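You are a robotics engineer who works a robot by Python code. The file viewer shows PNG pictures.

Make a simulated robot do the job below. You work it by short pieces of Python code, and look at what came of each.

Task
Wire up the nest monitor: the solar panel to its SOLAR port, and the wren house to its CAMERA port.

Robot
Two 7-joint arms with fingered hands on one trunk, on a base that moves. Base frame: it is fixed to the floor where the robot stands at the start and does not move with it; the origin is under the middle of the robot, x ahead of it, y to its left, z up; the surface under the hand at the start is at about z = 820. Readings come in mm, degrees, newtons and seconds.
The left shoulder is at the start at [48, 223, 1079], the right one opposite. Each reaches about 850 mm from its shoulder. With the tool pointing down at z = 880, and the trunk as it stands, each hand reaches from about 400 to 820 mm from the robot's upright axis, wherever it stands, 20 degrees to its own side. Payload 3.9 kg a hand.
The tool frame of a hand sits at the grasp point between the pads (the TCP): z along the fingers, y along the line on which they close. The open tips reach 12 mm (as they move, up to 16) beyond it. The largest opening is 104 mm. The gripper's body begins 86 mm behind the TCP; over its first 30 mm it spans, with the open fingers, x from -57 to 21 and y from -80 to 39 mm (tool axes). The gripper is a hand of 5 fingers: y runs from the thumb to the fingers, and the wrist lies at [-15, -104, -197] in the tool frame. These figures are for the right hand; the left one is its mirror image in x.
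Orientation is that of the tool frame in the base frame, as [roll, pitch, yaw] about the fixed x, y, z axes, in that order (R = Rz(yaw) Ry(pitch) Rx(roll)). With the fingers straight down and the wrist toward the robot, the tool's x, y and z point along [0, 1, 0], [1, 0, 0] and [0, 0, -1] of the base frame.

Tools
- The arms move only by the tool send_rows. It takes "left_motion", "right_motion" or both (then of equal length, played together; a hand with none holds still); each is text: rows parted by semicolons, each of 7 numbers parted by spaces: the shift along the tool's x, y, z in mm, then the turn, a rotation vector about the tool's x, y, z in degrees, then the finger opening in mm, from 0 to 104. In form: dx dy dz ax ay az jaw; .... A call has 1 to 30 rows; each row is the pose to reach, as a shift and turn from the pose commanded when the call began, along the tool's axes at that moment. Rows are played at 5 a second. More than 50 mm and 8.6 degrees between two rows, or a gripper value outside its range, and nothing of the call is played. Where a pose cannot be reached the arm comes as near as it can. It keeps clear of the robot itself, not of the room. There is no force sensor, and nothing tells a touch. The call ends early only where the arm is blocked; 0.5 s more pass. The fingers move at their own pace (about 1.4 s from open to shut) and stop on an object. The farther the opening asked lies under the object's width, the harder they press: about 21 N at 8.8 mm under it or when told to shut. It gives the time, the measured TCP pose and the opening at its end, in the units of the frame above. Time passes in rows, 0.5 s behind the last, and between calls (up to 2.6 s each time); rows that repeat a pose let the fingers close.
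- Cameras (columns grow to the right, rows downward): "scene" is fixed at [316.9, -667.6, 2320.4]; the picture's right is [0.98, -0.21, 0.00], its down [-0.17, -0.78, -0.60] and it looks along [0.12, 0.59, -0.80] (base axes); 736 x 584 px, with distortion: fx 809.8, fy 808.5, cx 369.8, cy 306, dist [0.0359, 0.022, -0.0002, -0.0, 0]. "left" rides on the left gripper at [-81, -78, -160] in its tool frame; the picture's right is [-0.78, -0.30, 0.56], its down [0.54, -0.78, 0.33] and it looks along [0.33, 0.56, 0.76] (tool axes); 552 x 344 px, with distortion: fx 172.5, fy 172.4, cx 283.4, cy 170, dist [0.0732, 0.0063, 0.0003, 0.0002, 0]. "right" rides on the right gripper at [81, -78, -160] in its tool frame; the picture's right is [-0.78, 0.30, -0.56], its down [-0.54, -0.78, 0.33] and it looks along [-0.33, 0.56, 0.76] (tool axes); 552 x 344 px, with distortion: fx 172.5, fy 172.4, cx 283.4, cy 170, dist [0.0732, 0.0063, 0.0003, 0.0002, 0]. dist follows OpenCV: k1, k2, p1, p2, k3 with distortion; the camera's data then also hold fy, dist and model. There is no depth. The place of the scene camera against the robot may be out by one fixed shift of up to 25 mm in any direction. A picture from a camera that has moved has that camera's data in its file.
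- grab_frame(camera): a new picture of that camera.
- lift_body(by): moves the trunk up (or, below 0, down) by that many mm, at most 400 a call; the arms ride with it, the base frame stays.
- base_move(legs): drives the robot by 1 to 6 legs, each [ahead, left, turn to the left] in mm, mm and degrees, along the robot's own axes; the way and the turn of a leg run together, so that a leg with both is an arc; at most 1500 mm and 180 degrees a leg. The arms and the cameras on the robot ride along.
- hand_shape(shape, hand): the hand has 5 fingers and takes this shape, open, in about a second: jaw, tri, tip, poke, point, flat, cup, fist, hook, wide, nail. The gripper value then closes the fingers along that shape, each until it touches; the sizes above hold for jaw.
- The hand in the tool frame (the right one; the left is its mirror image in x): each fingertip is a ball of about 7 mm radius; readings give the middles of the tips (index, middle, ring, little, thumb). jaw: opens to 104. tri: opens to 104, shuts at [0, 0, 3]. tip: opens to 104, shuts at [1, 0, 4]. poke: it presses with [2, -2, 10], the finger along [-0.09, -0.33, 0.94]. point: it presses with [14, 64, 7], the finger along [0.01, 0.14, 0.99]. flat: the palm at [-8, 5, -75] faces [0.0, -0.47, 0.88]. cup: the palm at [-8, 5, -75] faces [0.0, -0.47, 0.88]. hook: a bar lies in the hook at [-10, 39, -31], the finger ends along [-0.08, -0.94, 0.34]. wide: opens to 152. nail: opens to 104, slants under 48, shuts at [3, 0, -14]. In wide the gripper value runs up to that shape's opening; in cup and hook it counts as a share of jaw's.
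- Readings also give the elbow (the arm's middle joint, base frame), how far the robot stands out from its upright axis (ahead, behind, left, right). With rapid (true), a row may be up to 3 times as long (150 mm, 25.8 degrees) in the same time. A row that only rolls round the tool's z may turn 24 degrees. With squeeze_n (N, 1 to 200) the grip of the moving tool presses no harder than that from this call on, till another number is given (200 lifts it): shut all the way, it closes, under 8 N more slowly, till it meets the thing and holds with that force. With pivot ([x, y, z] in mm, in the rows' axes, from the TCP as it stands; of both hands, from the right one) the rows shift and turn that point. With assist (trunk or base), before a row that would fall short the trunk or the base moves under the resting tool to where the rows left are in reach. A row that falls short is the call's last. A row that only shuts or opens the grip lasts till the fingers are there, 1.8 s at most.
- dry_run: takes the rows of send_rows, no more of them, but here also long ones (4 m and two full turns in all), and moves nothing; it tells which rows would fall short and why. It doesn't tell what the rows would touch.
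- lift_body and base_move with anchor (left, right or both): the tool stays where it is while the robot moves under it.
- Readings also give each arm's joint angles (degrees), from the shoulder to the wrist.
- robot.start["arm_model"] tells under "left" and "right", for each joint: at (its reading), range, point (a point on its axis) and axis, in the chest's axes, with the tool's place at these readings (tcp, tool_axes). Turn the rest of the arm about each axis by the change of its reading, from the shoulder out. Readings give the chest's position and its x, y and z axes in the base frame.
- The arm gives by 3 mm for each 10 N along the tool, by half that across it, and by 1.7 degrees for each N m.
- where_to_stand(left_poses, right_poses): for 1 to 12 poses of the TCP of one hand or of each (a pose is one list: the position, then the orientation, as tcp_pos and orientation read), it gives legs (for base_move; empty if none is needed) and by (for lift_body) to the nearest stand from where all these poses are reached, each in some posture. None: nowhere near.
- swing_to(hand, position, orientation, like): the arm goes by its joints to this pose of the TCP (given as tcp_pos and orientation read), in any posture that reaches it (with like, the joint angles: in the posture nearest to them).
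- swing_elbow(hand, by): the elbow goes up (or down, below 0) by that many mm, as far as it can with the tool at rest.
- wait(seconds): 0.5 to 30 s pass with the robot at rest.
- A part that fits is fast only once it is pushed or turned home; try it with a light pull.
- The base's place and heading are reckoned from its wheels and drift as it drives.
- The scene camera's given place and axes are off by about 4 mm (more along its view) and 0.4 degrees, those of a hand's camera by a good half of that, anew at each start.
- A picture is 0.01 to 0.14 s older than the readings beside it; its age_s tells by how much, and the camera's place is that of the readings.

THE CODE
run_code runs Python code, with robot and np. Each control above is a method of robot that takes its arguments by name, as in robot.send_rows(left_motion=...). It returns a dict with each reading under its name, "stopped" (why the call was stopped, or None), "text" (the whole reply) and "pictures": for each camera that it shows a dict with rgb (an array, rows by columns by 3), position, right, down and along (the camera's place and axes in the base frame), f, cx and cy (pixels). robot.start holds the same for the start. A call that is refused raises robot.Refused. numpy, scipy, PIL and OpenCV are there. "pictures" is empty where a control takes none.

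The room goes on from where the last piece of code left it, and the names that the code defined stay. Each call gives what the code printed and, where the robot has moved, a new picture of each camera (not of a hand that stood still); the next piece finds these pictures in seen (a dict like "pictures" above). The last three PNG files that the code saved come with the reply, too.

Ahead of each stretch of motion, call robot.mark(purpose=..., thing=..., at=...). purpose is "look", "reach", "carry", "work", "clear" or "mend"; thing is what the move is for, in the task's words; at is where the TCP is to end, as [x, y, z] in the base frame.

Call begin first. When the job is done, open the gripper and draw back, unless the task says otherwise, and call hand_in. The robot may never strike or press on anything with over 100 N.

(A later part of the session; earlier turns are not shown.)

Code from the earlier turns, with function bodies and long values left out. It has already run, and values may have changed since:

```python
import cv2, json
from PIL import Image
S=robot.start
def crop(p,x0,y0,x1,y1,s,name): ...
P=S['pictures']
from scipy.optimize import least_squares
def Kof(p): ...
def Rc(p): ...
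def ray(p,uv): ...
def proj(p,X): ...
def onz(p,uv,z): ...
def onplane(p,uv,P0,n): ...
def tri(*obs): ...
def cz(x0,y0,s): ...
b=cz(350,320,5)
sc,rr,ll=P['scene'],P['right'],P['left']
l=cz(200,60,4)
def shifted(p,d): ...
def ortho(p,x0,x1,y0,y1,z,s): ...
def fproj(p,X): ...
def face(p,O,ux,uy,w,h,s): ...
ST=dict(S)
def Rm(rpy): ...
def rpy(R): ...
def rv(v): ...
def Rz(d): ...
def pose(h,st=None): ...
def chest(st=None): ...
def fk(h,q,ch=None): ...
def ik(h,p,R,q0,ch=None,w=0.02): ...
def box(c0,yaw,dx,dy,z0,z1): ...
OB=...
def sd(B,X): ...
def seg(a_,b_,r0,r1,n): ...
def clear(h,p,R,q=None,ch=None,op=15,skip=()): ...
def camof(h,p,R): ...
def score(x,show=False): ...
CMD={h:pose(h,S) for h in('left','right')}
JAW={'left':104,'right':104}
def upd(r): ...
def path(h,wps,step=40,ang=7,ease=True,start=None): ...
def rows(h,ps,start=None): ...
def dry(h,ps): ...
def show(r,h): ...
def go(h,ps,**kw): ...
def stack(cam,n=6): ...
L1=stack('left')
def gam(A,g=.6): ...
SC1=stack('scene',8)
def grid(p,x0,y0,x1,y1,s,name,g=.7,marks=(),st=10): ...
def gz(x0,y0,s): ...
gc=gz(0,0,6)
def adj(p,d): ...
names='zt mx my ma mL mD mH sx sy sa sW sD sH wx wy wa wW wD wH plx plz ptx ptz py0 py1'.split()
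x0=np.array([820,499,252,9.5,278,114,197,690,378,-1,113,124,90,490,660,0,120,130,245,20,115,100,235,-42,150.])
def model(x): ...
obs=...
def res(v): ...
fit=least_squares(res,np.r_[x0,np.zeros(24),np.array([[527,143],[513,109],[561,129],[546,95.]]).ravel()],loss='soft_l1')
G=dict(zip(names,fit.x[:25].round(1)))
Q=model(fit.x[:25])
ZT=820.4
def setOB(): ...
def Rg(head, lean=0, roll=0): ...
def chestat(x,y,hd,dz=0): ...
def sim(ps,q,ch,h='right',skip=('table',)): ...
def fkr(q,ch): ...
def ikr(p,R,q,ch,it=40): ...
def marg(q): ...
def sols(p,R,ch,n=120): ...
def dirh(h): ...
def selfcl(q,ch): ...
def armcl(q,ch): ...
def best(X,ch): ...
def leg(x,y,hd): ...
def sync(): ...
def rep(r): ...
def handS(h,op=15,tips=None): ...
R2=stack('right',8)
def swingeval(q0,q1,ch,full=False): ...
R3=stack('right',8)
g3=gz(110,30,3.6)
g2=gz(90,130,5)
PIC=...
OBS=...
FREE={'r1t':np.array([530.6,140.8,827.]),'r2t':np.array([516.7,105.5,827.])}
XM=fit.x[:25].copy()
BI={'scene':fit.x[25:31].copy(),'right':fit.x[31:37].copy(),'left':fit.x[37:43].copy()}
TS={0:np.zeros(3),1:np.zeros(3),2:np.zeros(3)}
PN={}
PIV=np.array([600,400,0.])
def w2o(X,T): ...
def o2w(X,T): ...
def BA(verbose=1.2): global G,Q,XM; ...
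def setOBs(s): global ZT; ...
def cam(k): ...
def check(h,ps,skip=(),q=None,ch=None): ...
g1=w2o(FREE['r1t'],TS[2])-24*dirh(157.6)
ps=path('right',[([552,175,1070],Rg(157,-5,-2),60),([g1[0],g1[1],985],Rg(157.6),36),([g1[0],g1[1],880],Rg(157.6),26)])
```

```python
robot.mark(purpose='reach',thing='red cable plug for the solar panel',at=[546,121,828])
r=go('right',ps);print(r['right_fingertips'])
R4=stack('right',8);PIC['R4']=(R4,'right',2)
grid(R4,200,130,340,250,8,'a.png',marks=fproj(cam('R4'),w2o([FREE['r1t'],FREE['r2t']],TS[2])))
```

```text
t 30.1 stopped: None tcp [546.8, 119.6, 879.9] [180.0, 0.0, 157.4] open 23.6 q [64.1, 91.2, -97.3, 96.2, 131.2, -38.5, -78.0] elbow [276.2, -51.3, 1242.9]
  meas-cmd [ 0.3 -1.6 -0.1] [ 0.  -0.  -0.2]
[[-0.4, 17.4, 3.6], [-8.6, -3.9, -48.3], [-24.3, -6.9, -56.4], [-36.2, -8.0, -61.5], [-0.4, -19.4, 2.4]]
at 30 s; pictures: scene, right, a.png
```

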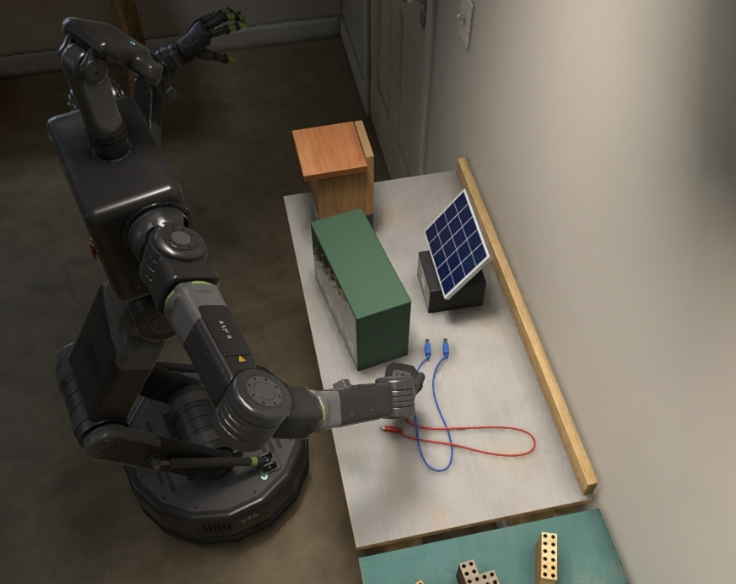

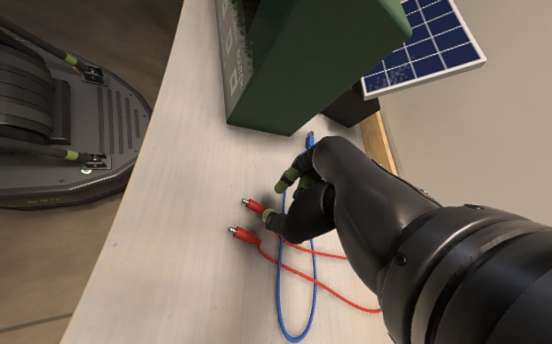

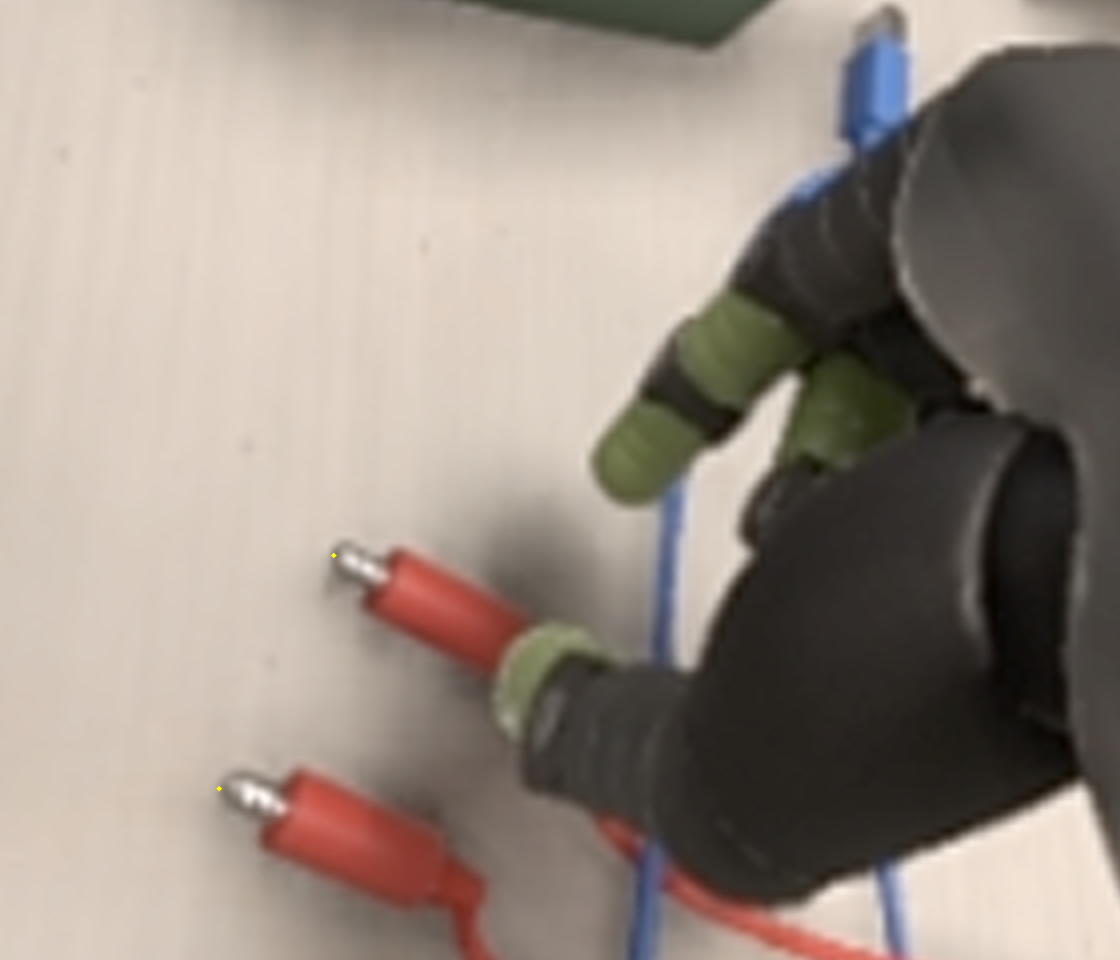

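```python
def rect(p,O,ux,uy,w,h,s,g=.8,tick=10):
    A=np.ascontiguousarray(gam(face(p,O,ux,uy,w,h,s),g))
    for u in range(int(np.ceil(w[0]/tick))*tick,int(w[1]),tick):
        for v in range(int(np.ceil(h[0]/tick))*tick,int(h[1]),tick):
            cv2.drawMarker(A,(int(round((u-w[0])*s)),int(round((h[1]-v)*s))),(0,255,255) if(u or v) else(255,255,0),cv2.MARKER_CROSS,7 if (u or v) else 15,1)
    return A
O=np.array([546.5,121.2,827.3])
def scam(s,p=None):
    q=adj(p or SC1,BI['scene']);T=TS[s];q['position']=w2o(q['position'],T)
    for k in('right','down','along'): q[k]=Rz(T[2])@q[k]
    return q
Image.fromarray(np.hstack([rect(q,O,dirh(157.6-180),dirh(157.6-90),(-40,35),(-55,20),7) for q in(cam('R4'),cam('R3'),scam(2))])).save('a.png')
grid(R4,200,0,500,150,4,'b.png',marks=fproj(cam('R4'),w2o(list(Q.values()),TS[2])))
```

```text
at 30 s; pictures: a.png, b.png
```

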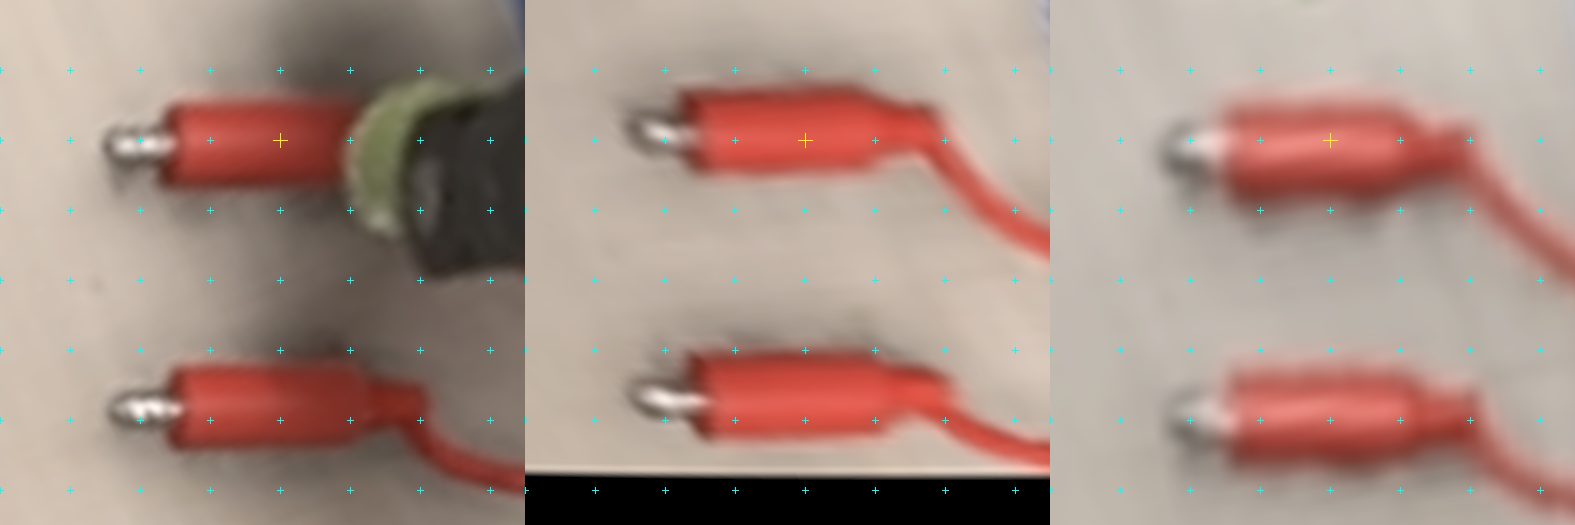

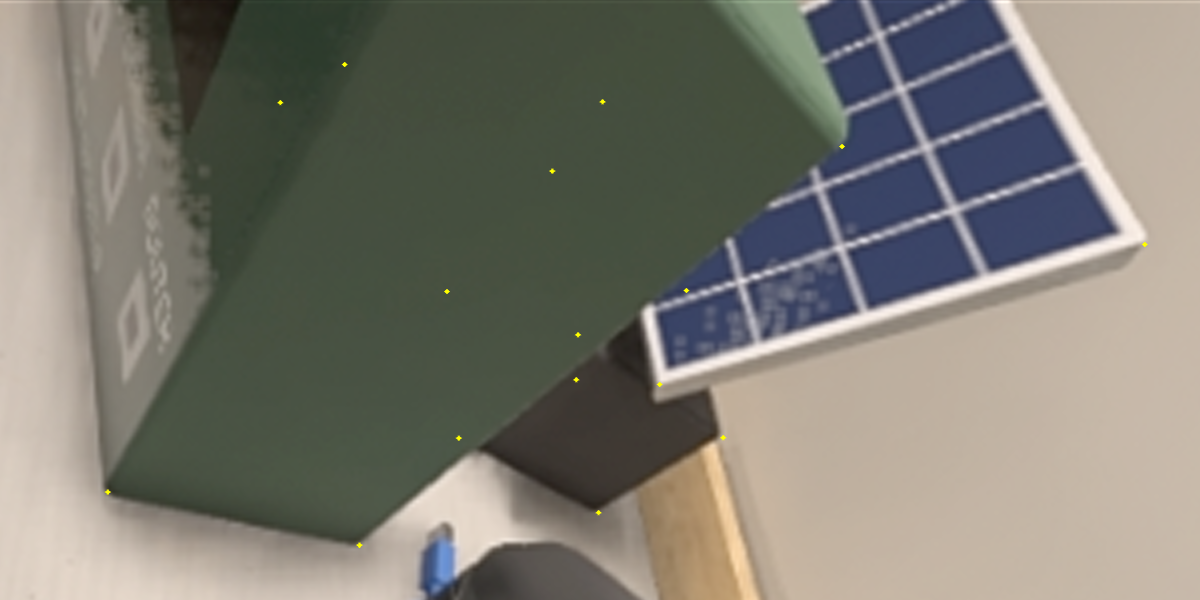

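```python
g4=gz(200,0,4)
OBS+=[('R4','mbnf',g4(106,490)),('R4','mbnb',g4(360,545)),('R4','sbnb',g4(598,512)),('R4','stnb',g4(721,435)),('R4','pln',g4(656,385)),('R4','ptn',g4(1147,239))]
BA();setOBs(2)
tgt=O+1.5*dirh(157.6-180)-0.5*dirh(157.6-90)+0.8*dirh(157.6-90)
off=pose('right')[0]-CMD['right'][0];tgt[2]=830.6;tc=tgt-off*[.7,.7,0];print(tgt,tc)
ps=path('right',[([tc[0],tc[1],850],Rg(158.6),22),(tc,Rg(158.6),22)],step=16)
r=go('right',ps);print(r['right_fingertips'])
R5=stack('right',6);grid(R5,220,140,320,240,9,'a.png')
```

```text
{'zt': 820.9, 'mx': 500.7, 'my': 252.9, 'ma': 9.6, 'mL': 276.5, 'mD': 117.0, 'mH': 194.1, 'sx': 690.0, 'sy': 371.6, 'sa': -0.9, 'sW': 116.2, 'sD': 126.2, 'sH': 80.6, 'wx': 487.9, 'wy': 626.8, 'wa': 0.4, 'wW': 118.7, 'wD': 128.1, 'wH': 265.1, 'plx': 19.9, 'plz': 101.9, 'ptx': 105.5, 'ptz': 223.9, 'py0': -39.6, 'py1': 157.3}
bias {'scene': [12.25, -0.73, 4.55, 0.21, -0.15, -0.17], 'right': [0.93, 0.89, -0.95, 0.15, -0.16, 0.31], 'left': [0.46, 1.2, 3.09, 0.17, -0.04, 0.07]}
T {0: [0.0, 0.0, 0.0], 1: [-6.56, -11.48, -0.37], 2: [-5.35, -11.86, -0.42]}
{'r1t': [531.2, 141.8, 823.5], 'r2t': [517.2, 105.8, 822.7]}
out []
pn {'R': [0.1, 0.1, -0.1, 0.0, -0.1, 0.1], 'L0': [0.1, 0.1, 0.1, 0.0, -0.0, 0.0], 'L1': [-0.0, 0.1, 0.2, 0.0, 0.0, -0.0], 'R2': [-0.0, 0.0, 0.0, 0.0, 0.1, -0.0], 'R3': [-0.0, -0.0, -0.1, 0.0, -0.0, 0.0], 'R4': [0.1, 0.0, 0.1, 0.0, 0.0, -0.0]}
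[548.  120.9 830.6] [547.8 122.  830.6]
t 31.5 stopped: None tcp [547.5, 121.1, 832.7] [180.0, 0.0, 158.5] open 22.2 q [59.2, 85.6, -99.5, 90.0, 139.3, -34.5, -88.5] elbow [301.4, -42.1, 1226.4]
  meas-cmd [-0.3 -0.9  2.1] [ 0.  -0.  -0.1]
[[-0.4, 17.4, 3.6], [-8.7, -3.9, -47.4], [-25.7, -7.2, -55.5], [-36.2, -8.0, -61.5], [0.4, -19.4, 2.9]]
at 32 s; pictures: scene, right, a.png
```

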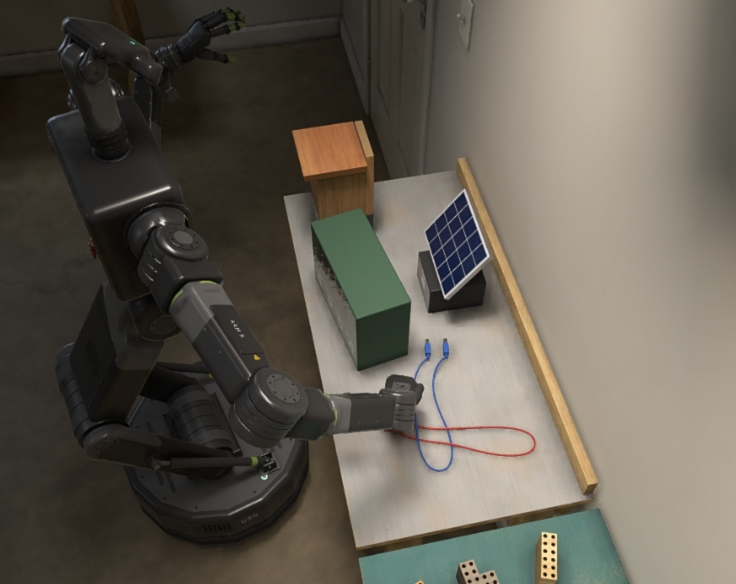

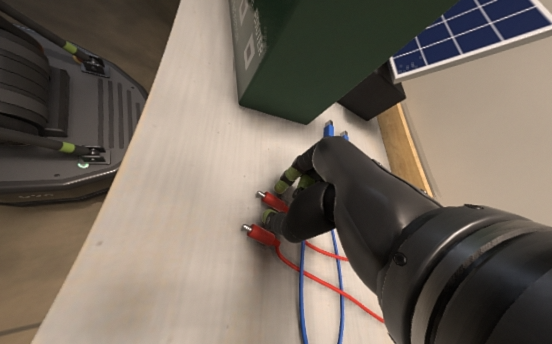

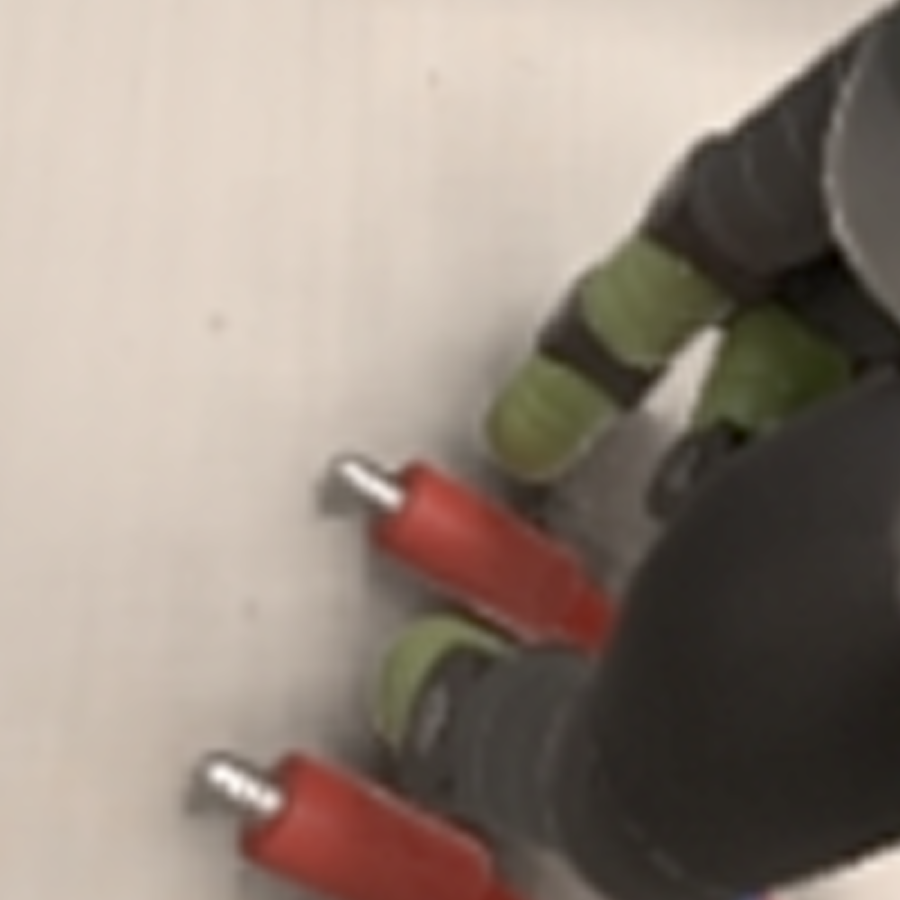

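```python
PIC['R5']=(R5,'right',2)
p,R=pose('right');tips=p+np.array(ST['right_fingertips'])@R.T
def circ3(C,X,r_,n=40):
    d=X-C['position'];d/=np.linalg.norm(d);u=np.cross(d,[0,0,1.]);u/=np.linalg.norm(u);v=np.cross(d,u)
    return fproj(C,X+r_*(np.cos(np.linspace(0,6.28,n))[:,None]*u+np.sin(np.linspace(0,6.28,n))[:,None]*v))
def draw(C,x0,y0,x1,y1,s,polys,name=None,g=.7):
    Bm=grid(C,x0,y0,x1,y1,s,None,g=g)
    for i,pl in enumerate(polys): cv2.polylines(Bm,[np.round((np.clip(pl,-900,1500)-[x0,y0])*s*16).astype(np.int32)],False,(0,255,255),1,cv2.LINE_AA,4)
    if name: Image.fromarray(Bm).save(name)
    return Bm
def cyl(C,X,d,s0,s1,r_):
    u=np.cross(d,[0,0,1.]);u/=np.linalg.norm(u);v=np.cross(d,u);t=np.linspace(0,6.283,40)[:,None];ring=r_*(np.cos(t)*u+np.sin(t)*v)
    hull=cv2.convexHull(fproj(C,np.vstack([X+d*s0+ring,X+d*s1+ring])).astype(np.float32))[:,0];return np.vstack([hull,hull[:1]])
def redplug(C,X,d): return [cyl(C,X,d,-27,0,6),cyl(C,X,d,0,9.5,2.75),cyl(C,X,d,-37,-27,3.5)]
F1=O-15.7*dirh(157.6-180)-0.7*dirh(157.6-90);F1[2]=827
print('plug front in tool',R.T@(F1-p))
Image.fromarray(np.hstack([draw(cam('R4'),230,170,300,230,10,redplug(cam('R4'),F1,dirh(158.6))),draw(cam('R5'),240,170,310,230,10,redplug(cam('R5'),F1,dirh(158.6))+[circ3(cam('R5'),tips[i],7) for i in(0,4)])])).save('a.png')
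```

```text
plug front in tool [16.7 -0.7  5.7]
at 32 s; pictures: a.png
```

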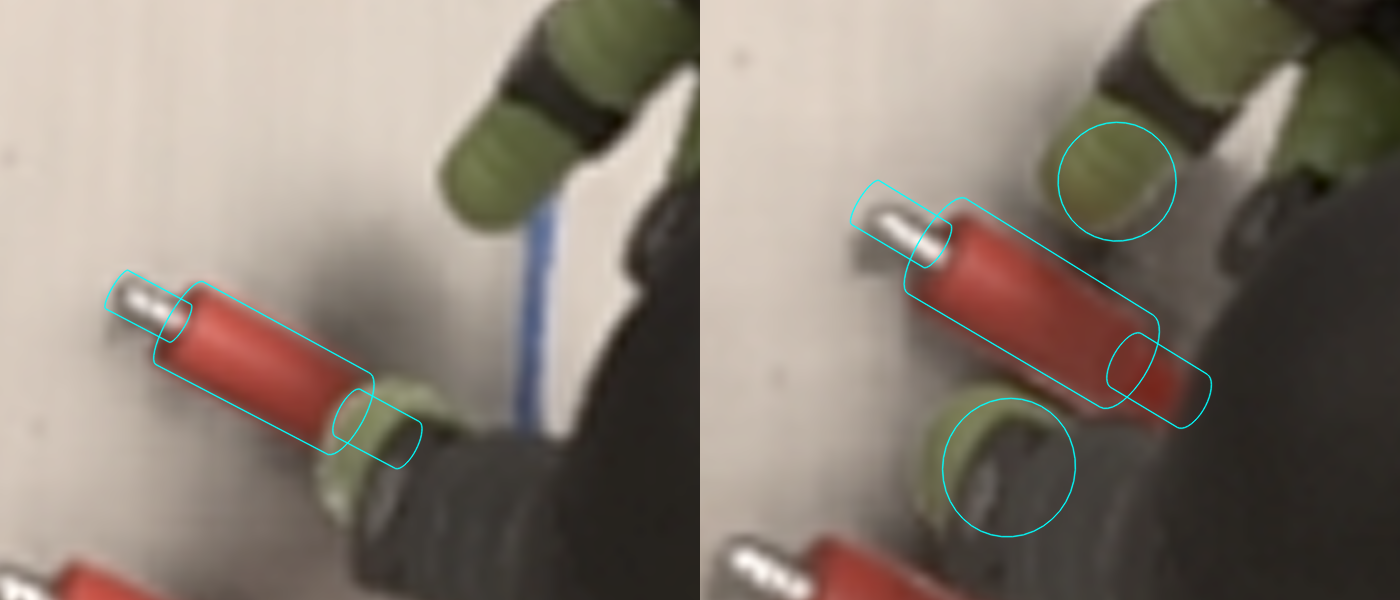

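```python
p,R=CMD['right']
r=go('right',[(p+[0,0,-1.5]-0.6*R[:,1],R,22)]);print(r['right_fingertips'])
```

```text
t 32.0 stopped: None tcp [546.7, 121.2, 832.3] [180.0, 0.1, 158.5] open 21.6 q [59.0, 85.6, -99.5, 90.0, 139.5, -34.4, -88.6] elbow [301.4, -42.1, 1226.4]
  meas-cmd [-0.9 -0.3  3.2] [-0.  -0.1 -0.1]
[[-0.4, 17.4, 3.6], [-8.7, -3.9, -47.4], [-25.7, -7.2, -55.5], [-36.2, -8.0, -61.5], [-0.3, -18.8, 2.2]]
at 32 s; pictures: scene
```

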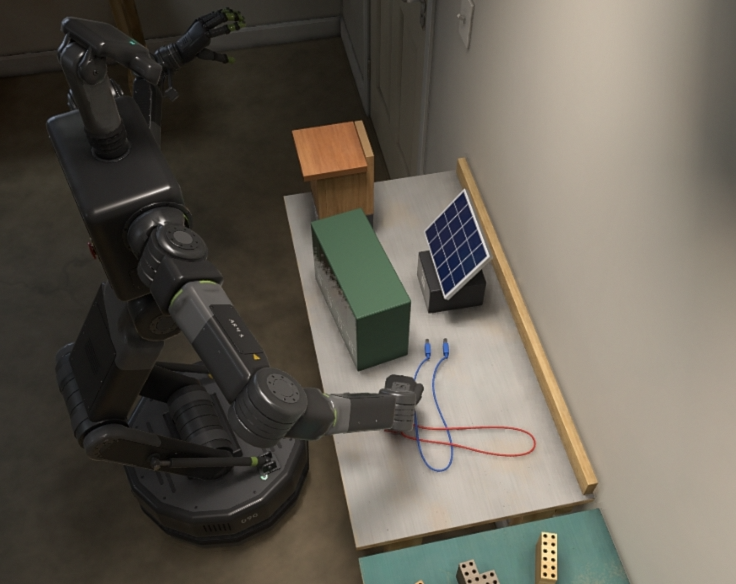

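```python
p,R=CMD['right'];p=p+[0,0,2.0]
r=go('right',[(p,R,17),(p,R,0),(p,R,0)]);print(r['right_fingertips'])
R6=stack('right',6);grid(R6,220,140,320,240,9,'a.png')
```

```text
t 33.3 stopped: None tcp [547.9, 121.0, 831.7] [180.0, 0.0, 158.5] open 15.7 q [58.9, 85.7, -99.5, 90.1, 139.5, -34.3, -88.8] elbow [303.1, -44.6, 1229.3]
  meas-cmd [ 0.3 -0.5  0.6] [ 0.  -0.  -0.1]
[[0.9, 8.8, 1.7], [-8.4, -3.2, -56.3], [-24.9, -7.8, -62.9], [-35.6, -6.4, -67.9], [0.6, -9.9, 0.9]]
at 33 s; pictures: scene, right, a.png
```

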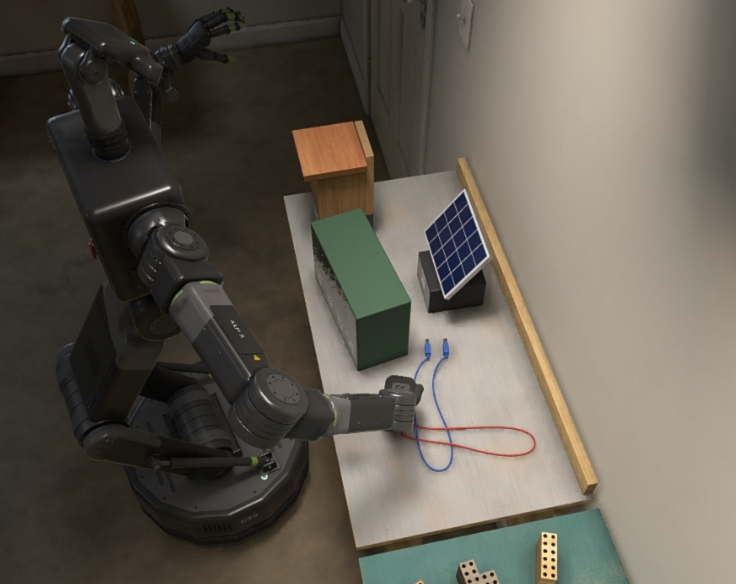

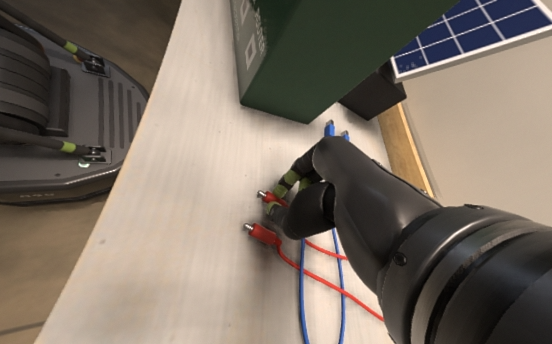

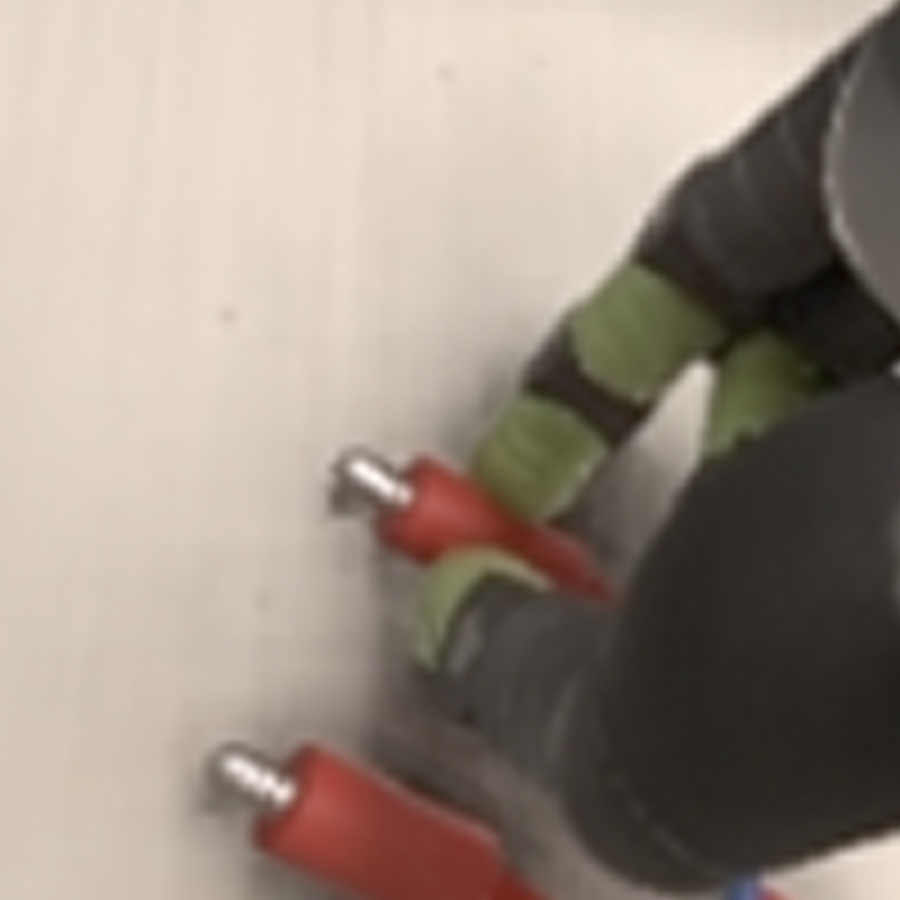

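```python
robot.mark(purpose='carry',thing='red cable plug to the solar panel port',at=[655,418,868])
p,R=CMD['right']
r=go('right',[(p+[0,0,z],R,0) for z in(5,13,24,34,40)]);print(r['right_fingertips'])
R7=stack('right',6);Image.fromarray(np.hstack([grid(q,240,170,310,230,10,None) for q in(R6,R7)])).save('a.png')
```

```text
t 35.0 stopped: None tcp [547.4, 120.3, 871.6] [180.0, 0.0, 158.6] open 12.0 q [61.8, 90.0, -96.3, 94.7, 133.0, -38.4, -81.0] elbow [281.4, -49.5, 1240.6]
  meas-cmd [-0.2 -1.2  0.5] [ 0. -0.  0.]
[[0.8, 9.8, 3.3], [-8.4, -3.0, -51.9], [-25.2, -5.1, -60.2], [-35.8, -8.0, -64.5], [0.1, -12.1, 1.5]]
at 35 s; pictures: scene, right, a.png
```

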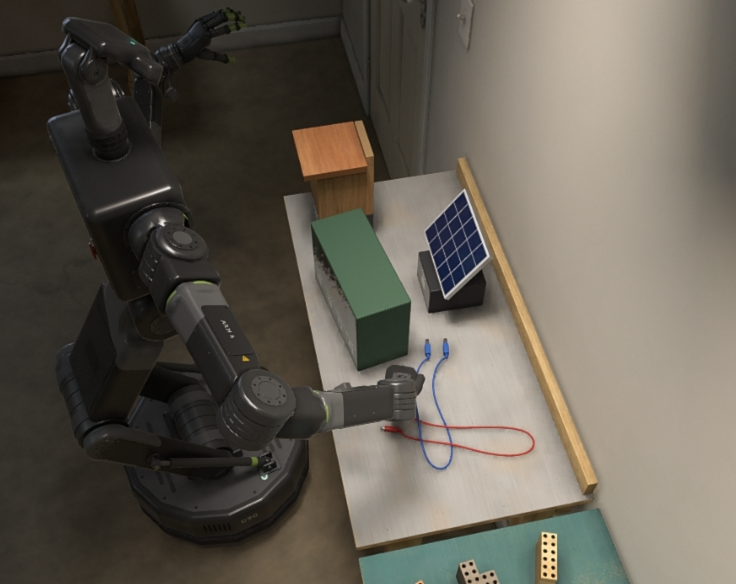

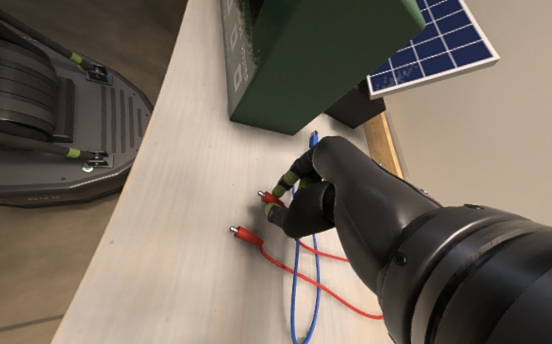

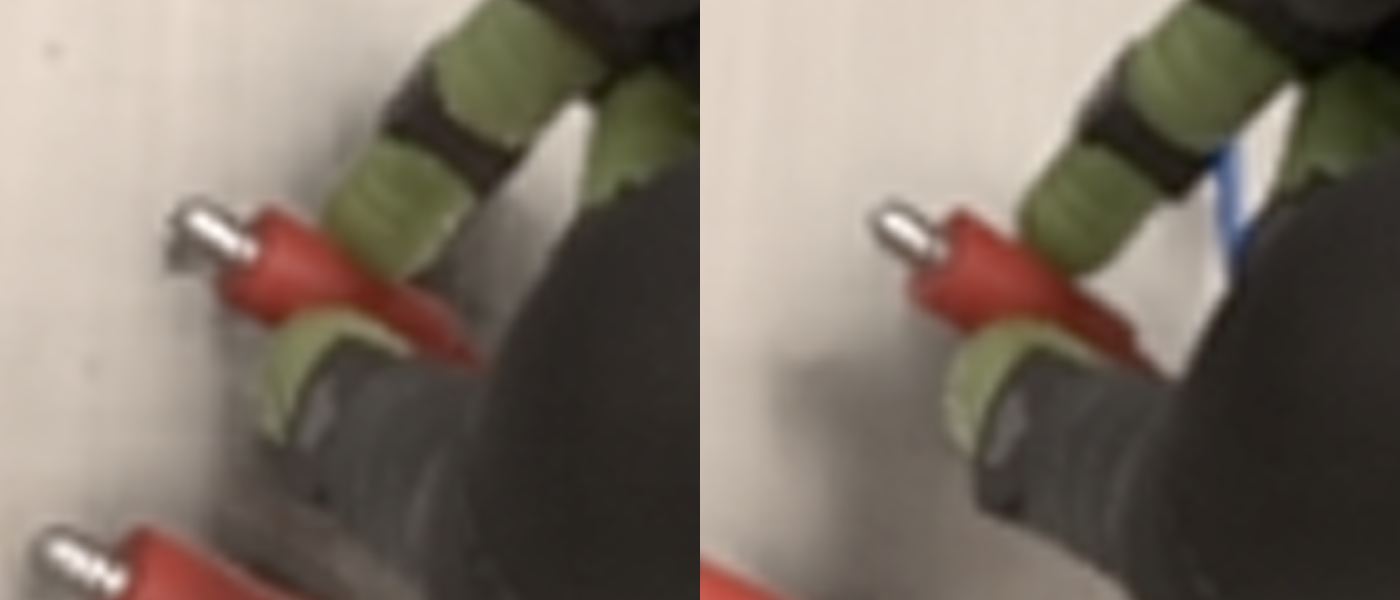

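```python
def sport(s=2,back=0): return w2o(Q['sbnf']+Rz(G['sa'])@[-back,G['sW']/2,42.3],TS[s])
SH=G['sa']+TS[2][2];print(sport(),SH)
def camR(p,R):
    p0,R0_=pose('right',S);c0=P['right'];q=dict(c0);M=R@R0_.T
    q['position']=p+M@(c0['position']-p0)
    for k in('right','down','along'): q[k]=M@c0[k]
    return q
def los(C,X):
    L=C['position']+np.linspace(0,.93,80)[:,None]*(X-C['position']);return {k:round(float(sd(Bx,L).min())) for k,Bx in OB.items() if sd(Bx,L).min()<15}
V1=(np.array([668,200,900.]),Rg(84))
for v in(V1,(np.array([675,205,905.]),Rg(80)),(np.array([680,210,910.]),Rg(85))):
    C=camR(*v);print(C['position'],fproj(C,sport()[None]),los(C,sport()),los(C,sport()-[0,0,13]),los(C,sport()-[0,0,42]),clear('right',*v))
psA=path('right',[([590,140,888],Rg(135),0),(V1[0],V1[1],0)],step=25,ang=8)
psB=path('right',[([700,215,925],Rg(40),0),([698,250,938],Rg(8),0),([680,330,940],Rg(2),0),(sport(2,29)*[1,1,0]+[0,0,935],Rg(SH),0)],start=V1,step=25,ang=8)
psC=path('right',[(sport(2,30)+[0,0,6],Rg(SH),0)],start=psB[-1][:2],step=15)
q=check('right',psA+psB+psC,skip=('table',))
```

```text
[685.8 417.2 863.2] -1.3109842761239126
[ 597.2  286.8 1060.9] [[10.3 77.8]] {'mon': 15, 'sbase': 6} {'mon': 14, 'sbase': 6} {'mon': 11, 'sbase': 6} {'mon': (32, 49)}
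[ 610.5  296.5 1065.9] [[ -8.8 105.2]] {'sbase': 5} {'sbase': 5} {'sbase': 5} {'mon': (30, 15)}
[ 607.7  295.6 1070.9] [[ 30.2 103.4]] {'sbase': 5} {'sbase': 5} {'sbase': 5} {'mon': (31, 15)}
[555.4 124.3 874.7] 0 [ 62.  90. -96.  96. 130. -36. -74.] 0.0 342 {}
[569.4 130.  881. ] 0 [ 63.  90. -95.  98. 123. -31. -61.] 0.0 339 {}
[582.9 136.3 886.1] 0 [ 63.  90. -95. 100. 113. -27. -45.] 0.0 334 {}
[595.7 143.2 889.3] 0 [ 64.  89. -94. 102.  99. -25. -25.] 0.0 328 {}
[608.2 150.7 892. ] 0 [ 65.  87. -94. 103.  82. -25.  -2.] 0.0 321 {}
[620.4 158.9 894.5] 0 [ 65.  86. -94. 105.  67. -27.  20.] 0.0 314 {}
[632.2 167.6 896.6] 0 [ 65.  83. -93. 106.  55. -32.  38.] 0.0 307 {'mon': (35, 49)}
[643.7 176.9 898.3] 0 [ 65.  81. -91. 106.  47. -38.  52.] 0.0 300 {'mon': (31, 49)}
[654.8 186.8 899.4] 0 [ 65.  77. -90. 106.  42. -45.  63.] 0.0 293 {'mon': (31, 49)}
[663.9 195.7 899.9] 0 [ 65.  74. -89. 106.  39. -51.  71.] 0.0 289 {'mon': (32, 49)}
[668. 200. 900.] 0 [ 65.  72. -89. 105.  38. -54.  74.] 0.0 287 {'mon': (32, 49)}
[673.  200.2 902.8] 0 [ 66.  71. -88. 105.  38. -58.  78.] 0.0 286 {'mon': (34, 15)}
[681.5 201.5 907.7] 0 [ 66.  68. -87. 103.  38. -65.  84.] 0.0 284 {'mon': (28, 15)}
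[688.8 203.8 912.4] 0 [ 67.  65. -86. 102.  38. -71.  90.] 0.0 284 {'mon': (25, 15)}
[694.6 206.9 916.8] 0 [ 68.  62. -85. 100.  39. -78.  96.] 0.0 284 {'mon': (26, 47)}
[698.5 210.6 920.9] 0 [ 68.  59. -85.  97.  40. -84. 101.] 0.0 284 {'mon': (28, 47)}
[700.  214.7 924.7] 0 [ 69.  56. -84.  95.  41. -90. 107.] 0.0 284 {'mon': (32, 47)}
[699.9 219.8 928.6] 0 [ 69.  53. -83.  92.  43. -95. 113.] 0.0 282 {'mon': (36, 46)}
[699.5 227.1 932.4] 0 [  69.   50.  -82.   89.   44. -101.  118.] 0.0 280 {}
[698.9 236.4 935.7] 0 [  70.   46.  -80.   86.   46. -105.  124.] 0.0 278 {}
[698.2 247.9 937.8] 0 [  70.   43.  -79.   81.   48. -110.  130.] 0.0 274 {'mon': (39, 43)}
[694.6 270.  939. ] 0 [  70.   39.  -78.   79.   49. -113.  134.] 0.0 266 {'mon': (30, 42), 'panel': (34, 9)}
[689.  293.8 939.6] 0 [  71.   36.  -81.   78.   52. -114.  138.] 0.0 261 {'mon': (24, 33), 'panel': (20, 8)}
[683.1 317.5 939.9] 0 [  74.   33.  -85.   77.   56. -114.  143.] 0.0 257 {'mon': (22, 33), 'panel': (18, 8)}
[677.2 341.3 939.9] 0 [  76.   30.  -88.   75.   60. -114.  147.] 0.0 252 {'mon': (20, 33), 'sbase': (31, 8), 'panel': (22, 0)}
[671.2 364.9 939.1] 0 [  77.   26.  -90.   74.   63. -114.  150.] 0.0 247 {'mon': (17, 33), 'sbase': (30, 0), 'panel': (28, 0)}
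[665.  388.5 937.6] 0 [  78.   23.  -92.   72.   65. -114.  153.] 0.0 241 {'mon': (14, 33), 'sbase': (31, 0), 'panel': (34, 0)}
[659.4 408.4 935.9] 0 [  79.   20.  -93.   70.   67. -114.  155.] 0.0 235 {'mon': (12, 33), 'sbase': (33, 0), 'panel': (40, 0)}
[656.8 417.8 935. ] 0 [  79.   18.  -93.   69.   68. -114.  156.] 0.0 232 {'mon': (10, 33), 'sbase': (35, 0)}
[656.7 417.8 927.5] 0 [  78.   18.  -93.   68.   67. -113.  156.] 0.0 231 {'mon': (10, 33), 'sbase': (30, 0)}
[656.5 417.8 913.8] 0 [  77.   17.  -94.   67.   66. -112.  156.] 0.0 229 {'mon': (10, 33), 'sbase': (23, 0), 'wren': (40, 54), 'roof': (38, 54), 'panel': (38, 2)}
[656.3 417.8 900.1] 0 [  76.   17.  -95.   66.   66. -110.  155.] 0.0 227 {'mon': (10, 33), 'sbase': (20, 1), 'wren': (37, 54), 'roof': (33, 54), 'panel': (35, 49)}
[656.1 417.8 886.4] 0 [  74.   16.  -95.   64.   65. -109.  155.] 0.0 224 {'mon': (10, 33), 'sbase': (18, 2), 'wren': (37, 54), 'roof': (31, 54), 'panel': (27, 49)}
[655.9 417.8 874.7] 0 [  73.   16.  -96.   63.   65. -108.  155.] 0.0 222 {'mon': (9, 33), 'sbase': (15, 3), 'wren': (37, 54), 'roof': (30, 54), 'panel': (20, 49)}
[655.8 417.8 869.2] 0 [  73.   15.  -96.   62.   64. -107.  155.] 0.0 220 {'mon': (9, 33), 'sbase': (14, 3), 'wren': (37, 54), 'roof': (30, 54), 'panel': (17, 49)}
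at 35 s; pictures: none, as the robot has not moved
```

```python
V1=(np.array([680,208,908.]),Rg(90));C=camR(*V1);print(fproj(C,sport()[None]),los(C,sport()),los(C,sport()-[0,0,42]),clear('right',*V1))
psA=path('right',[([595,140,890],Rg(135),0),(V1[0],V1[1],0)],step=25,ang=8)
r=go('right',psA);print(r['right_fingertips'])
R8=stack('right',8);PIC['R8']=(R8,'right',2)
grid(R8,0,0,220,220,5,'a.png',marks=fproj(cam('R8'),w2o(list(Q.values()),TS[2])))
Image.fromarray(rect(cam('R8'),sport(),dirh(SH-90),[0,0,1],(-70,70),(-50,50),7,g=.6)).save('b.png')
Image.fromarray(np.hstack([grid(q,240,170,310,230,10,None) for q in(R7,R8)])).save('c.png')
```

```text
[[51.3 88.1]] {'sbase': 6} {'sbase': 6} {'mon': (37, 15)}
t 38.0 stopped: None tcp [678.8, 208.2, 906.9] [179.8, -0.3, 89.9] open 12.0 q [67.8, 72.0, -90.3, 103.0, 42.1, -49.6, 66.5] elbow [370.0, -2.7, 1208.1]
  meas-cmd [-1.2  0.2 -1.1] [ 0.3 -0.2 -0.1]
[[0.8, 9.8, 3.3], [-8.4, -3.0, -51.9], [-25.2, -5.1, -60.2], [-35.8, -8.0, -64.5], [1.1, -11.5, 1.5]]
at 38 s; pictures: scene, right, a.png, b.png, c.png
```

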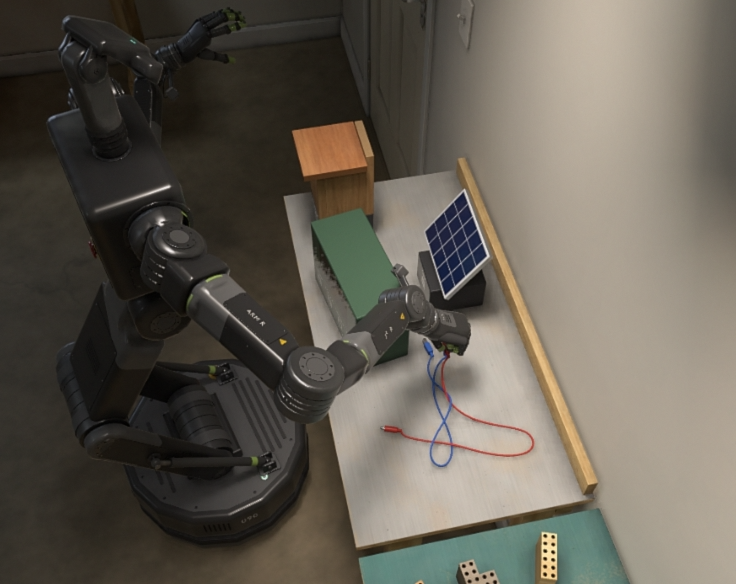

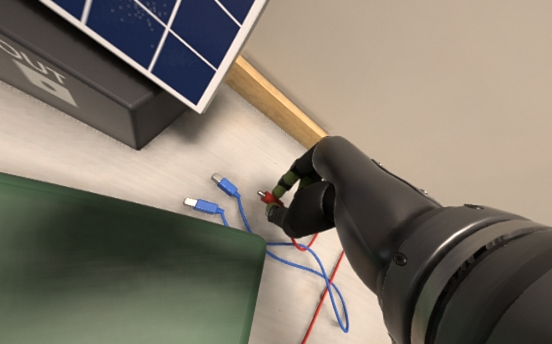

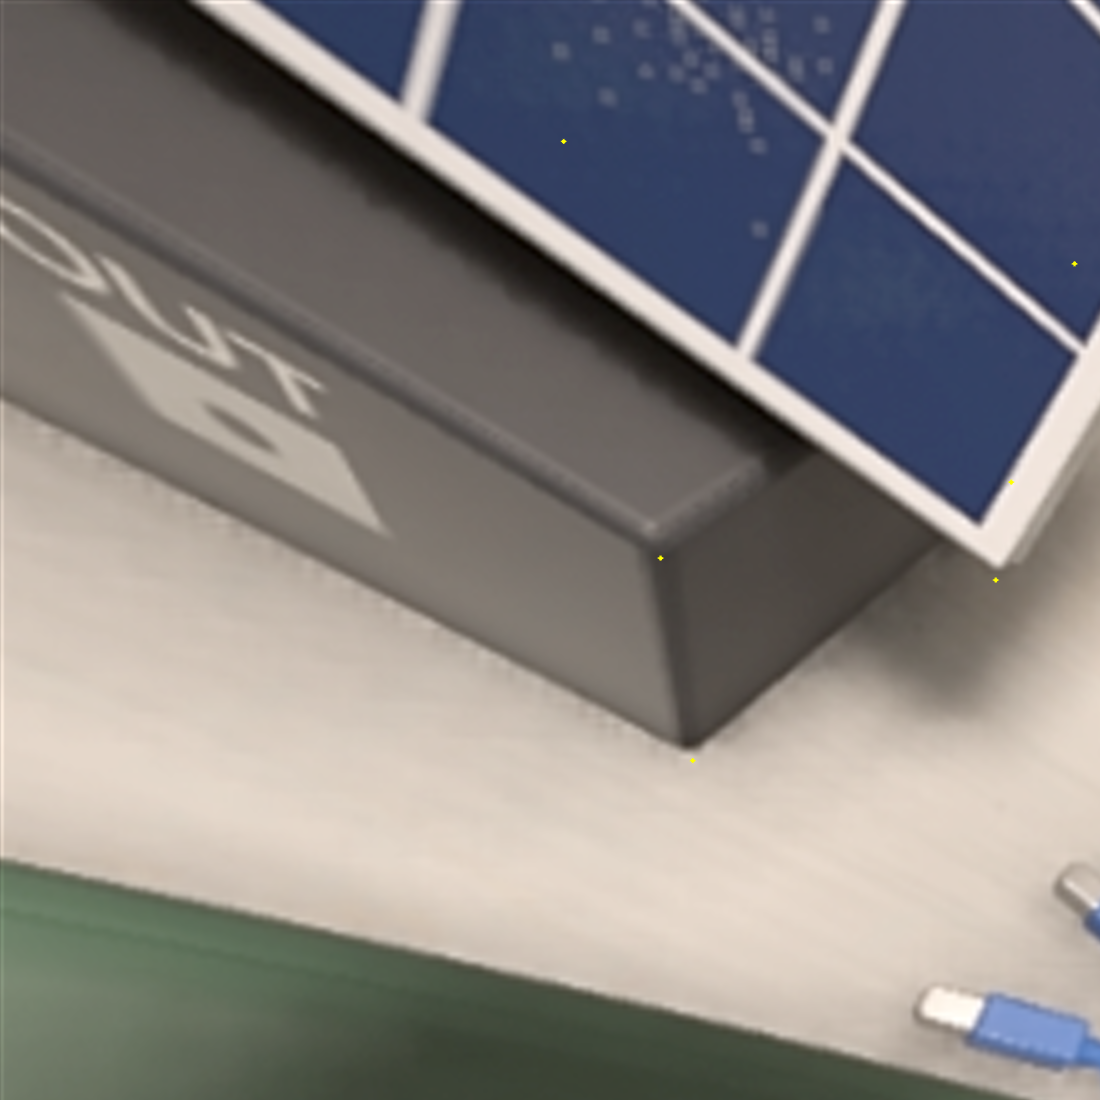

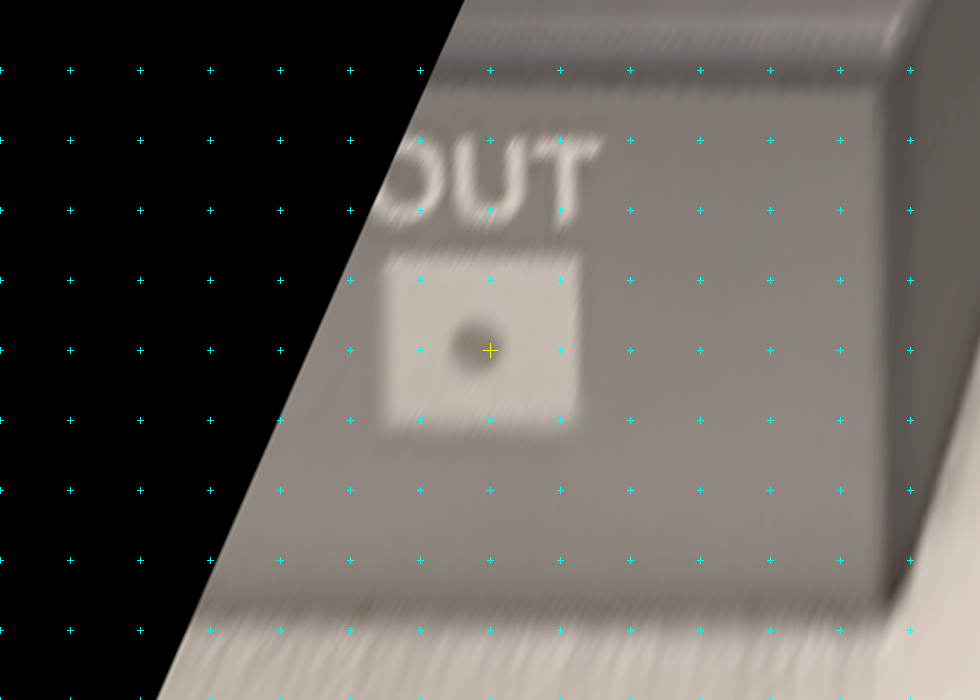

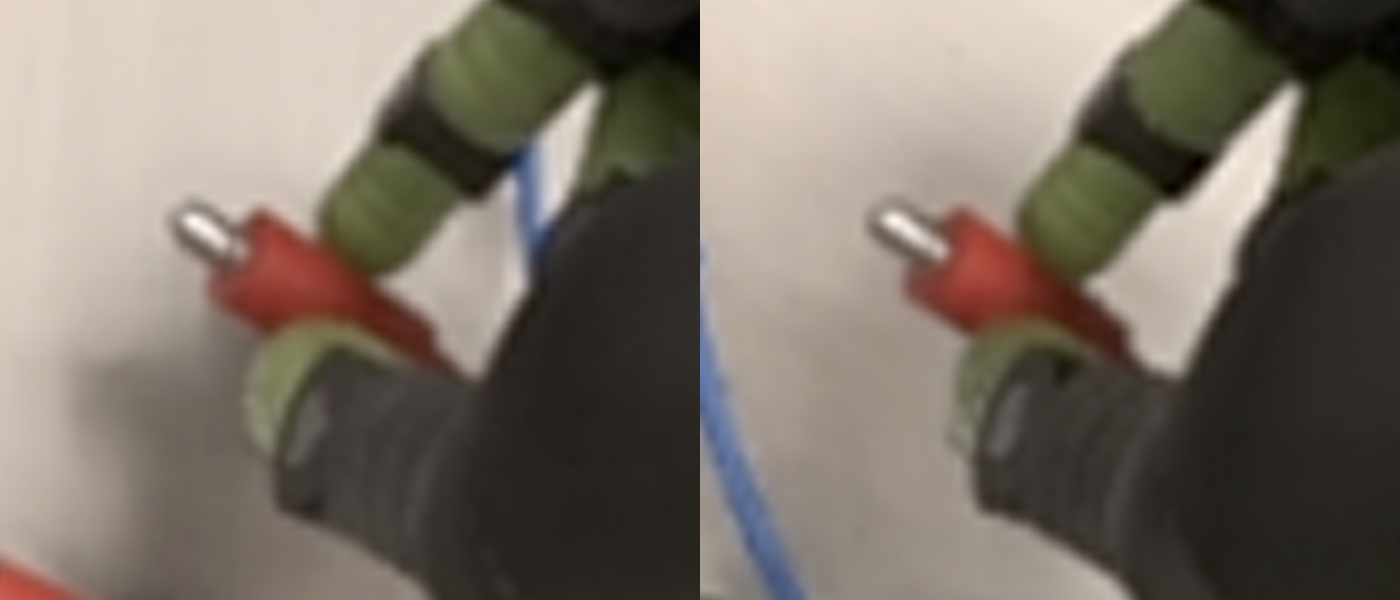

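```python
SC2=stack('scene',8);grid(SC2,370,320,550,480,6,'a.png');grid(R8,170,150,400,344,5,'b.png')
```

```text
at 38 s; pictures: a.png, b.png
```

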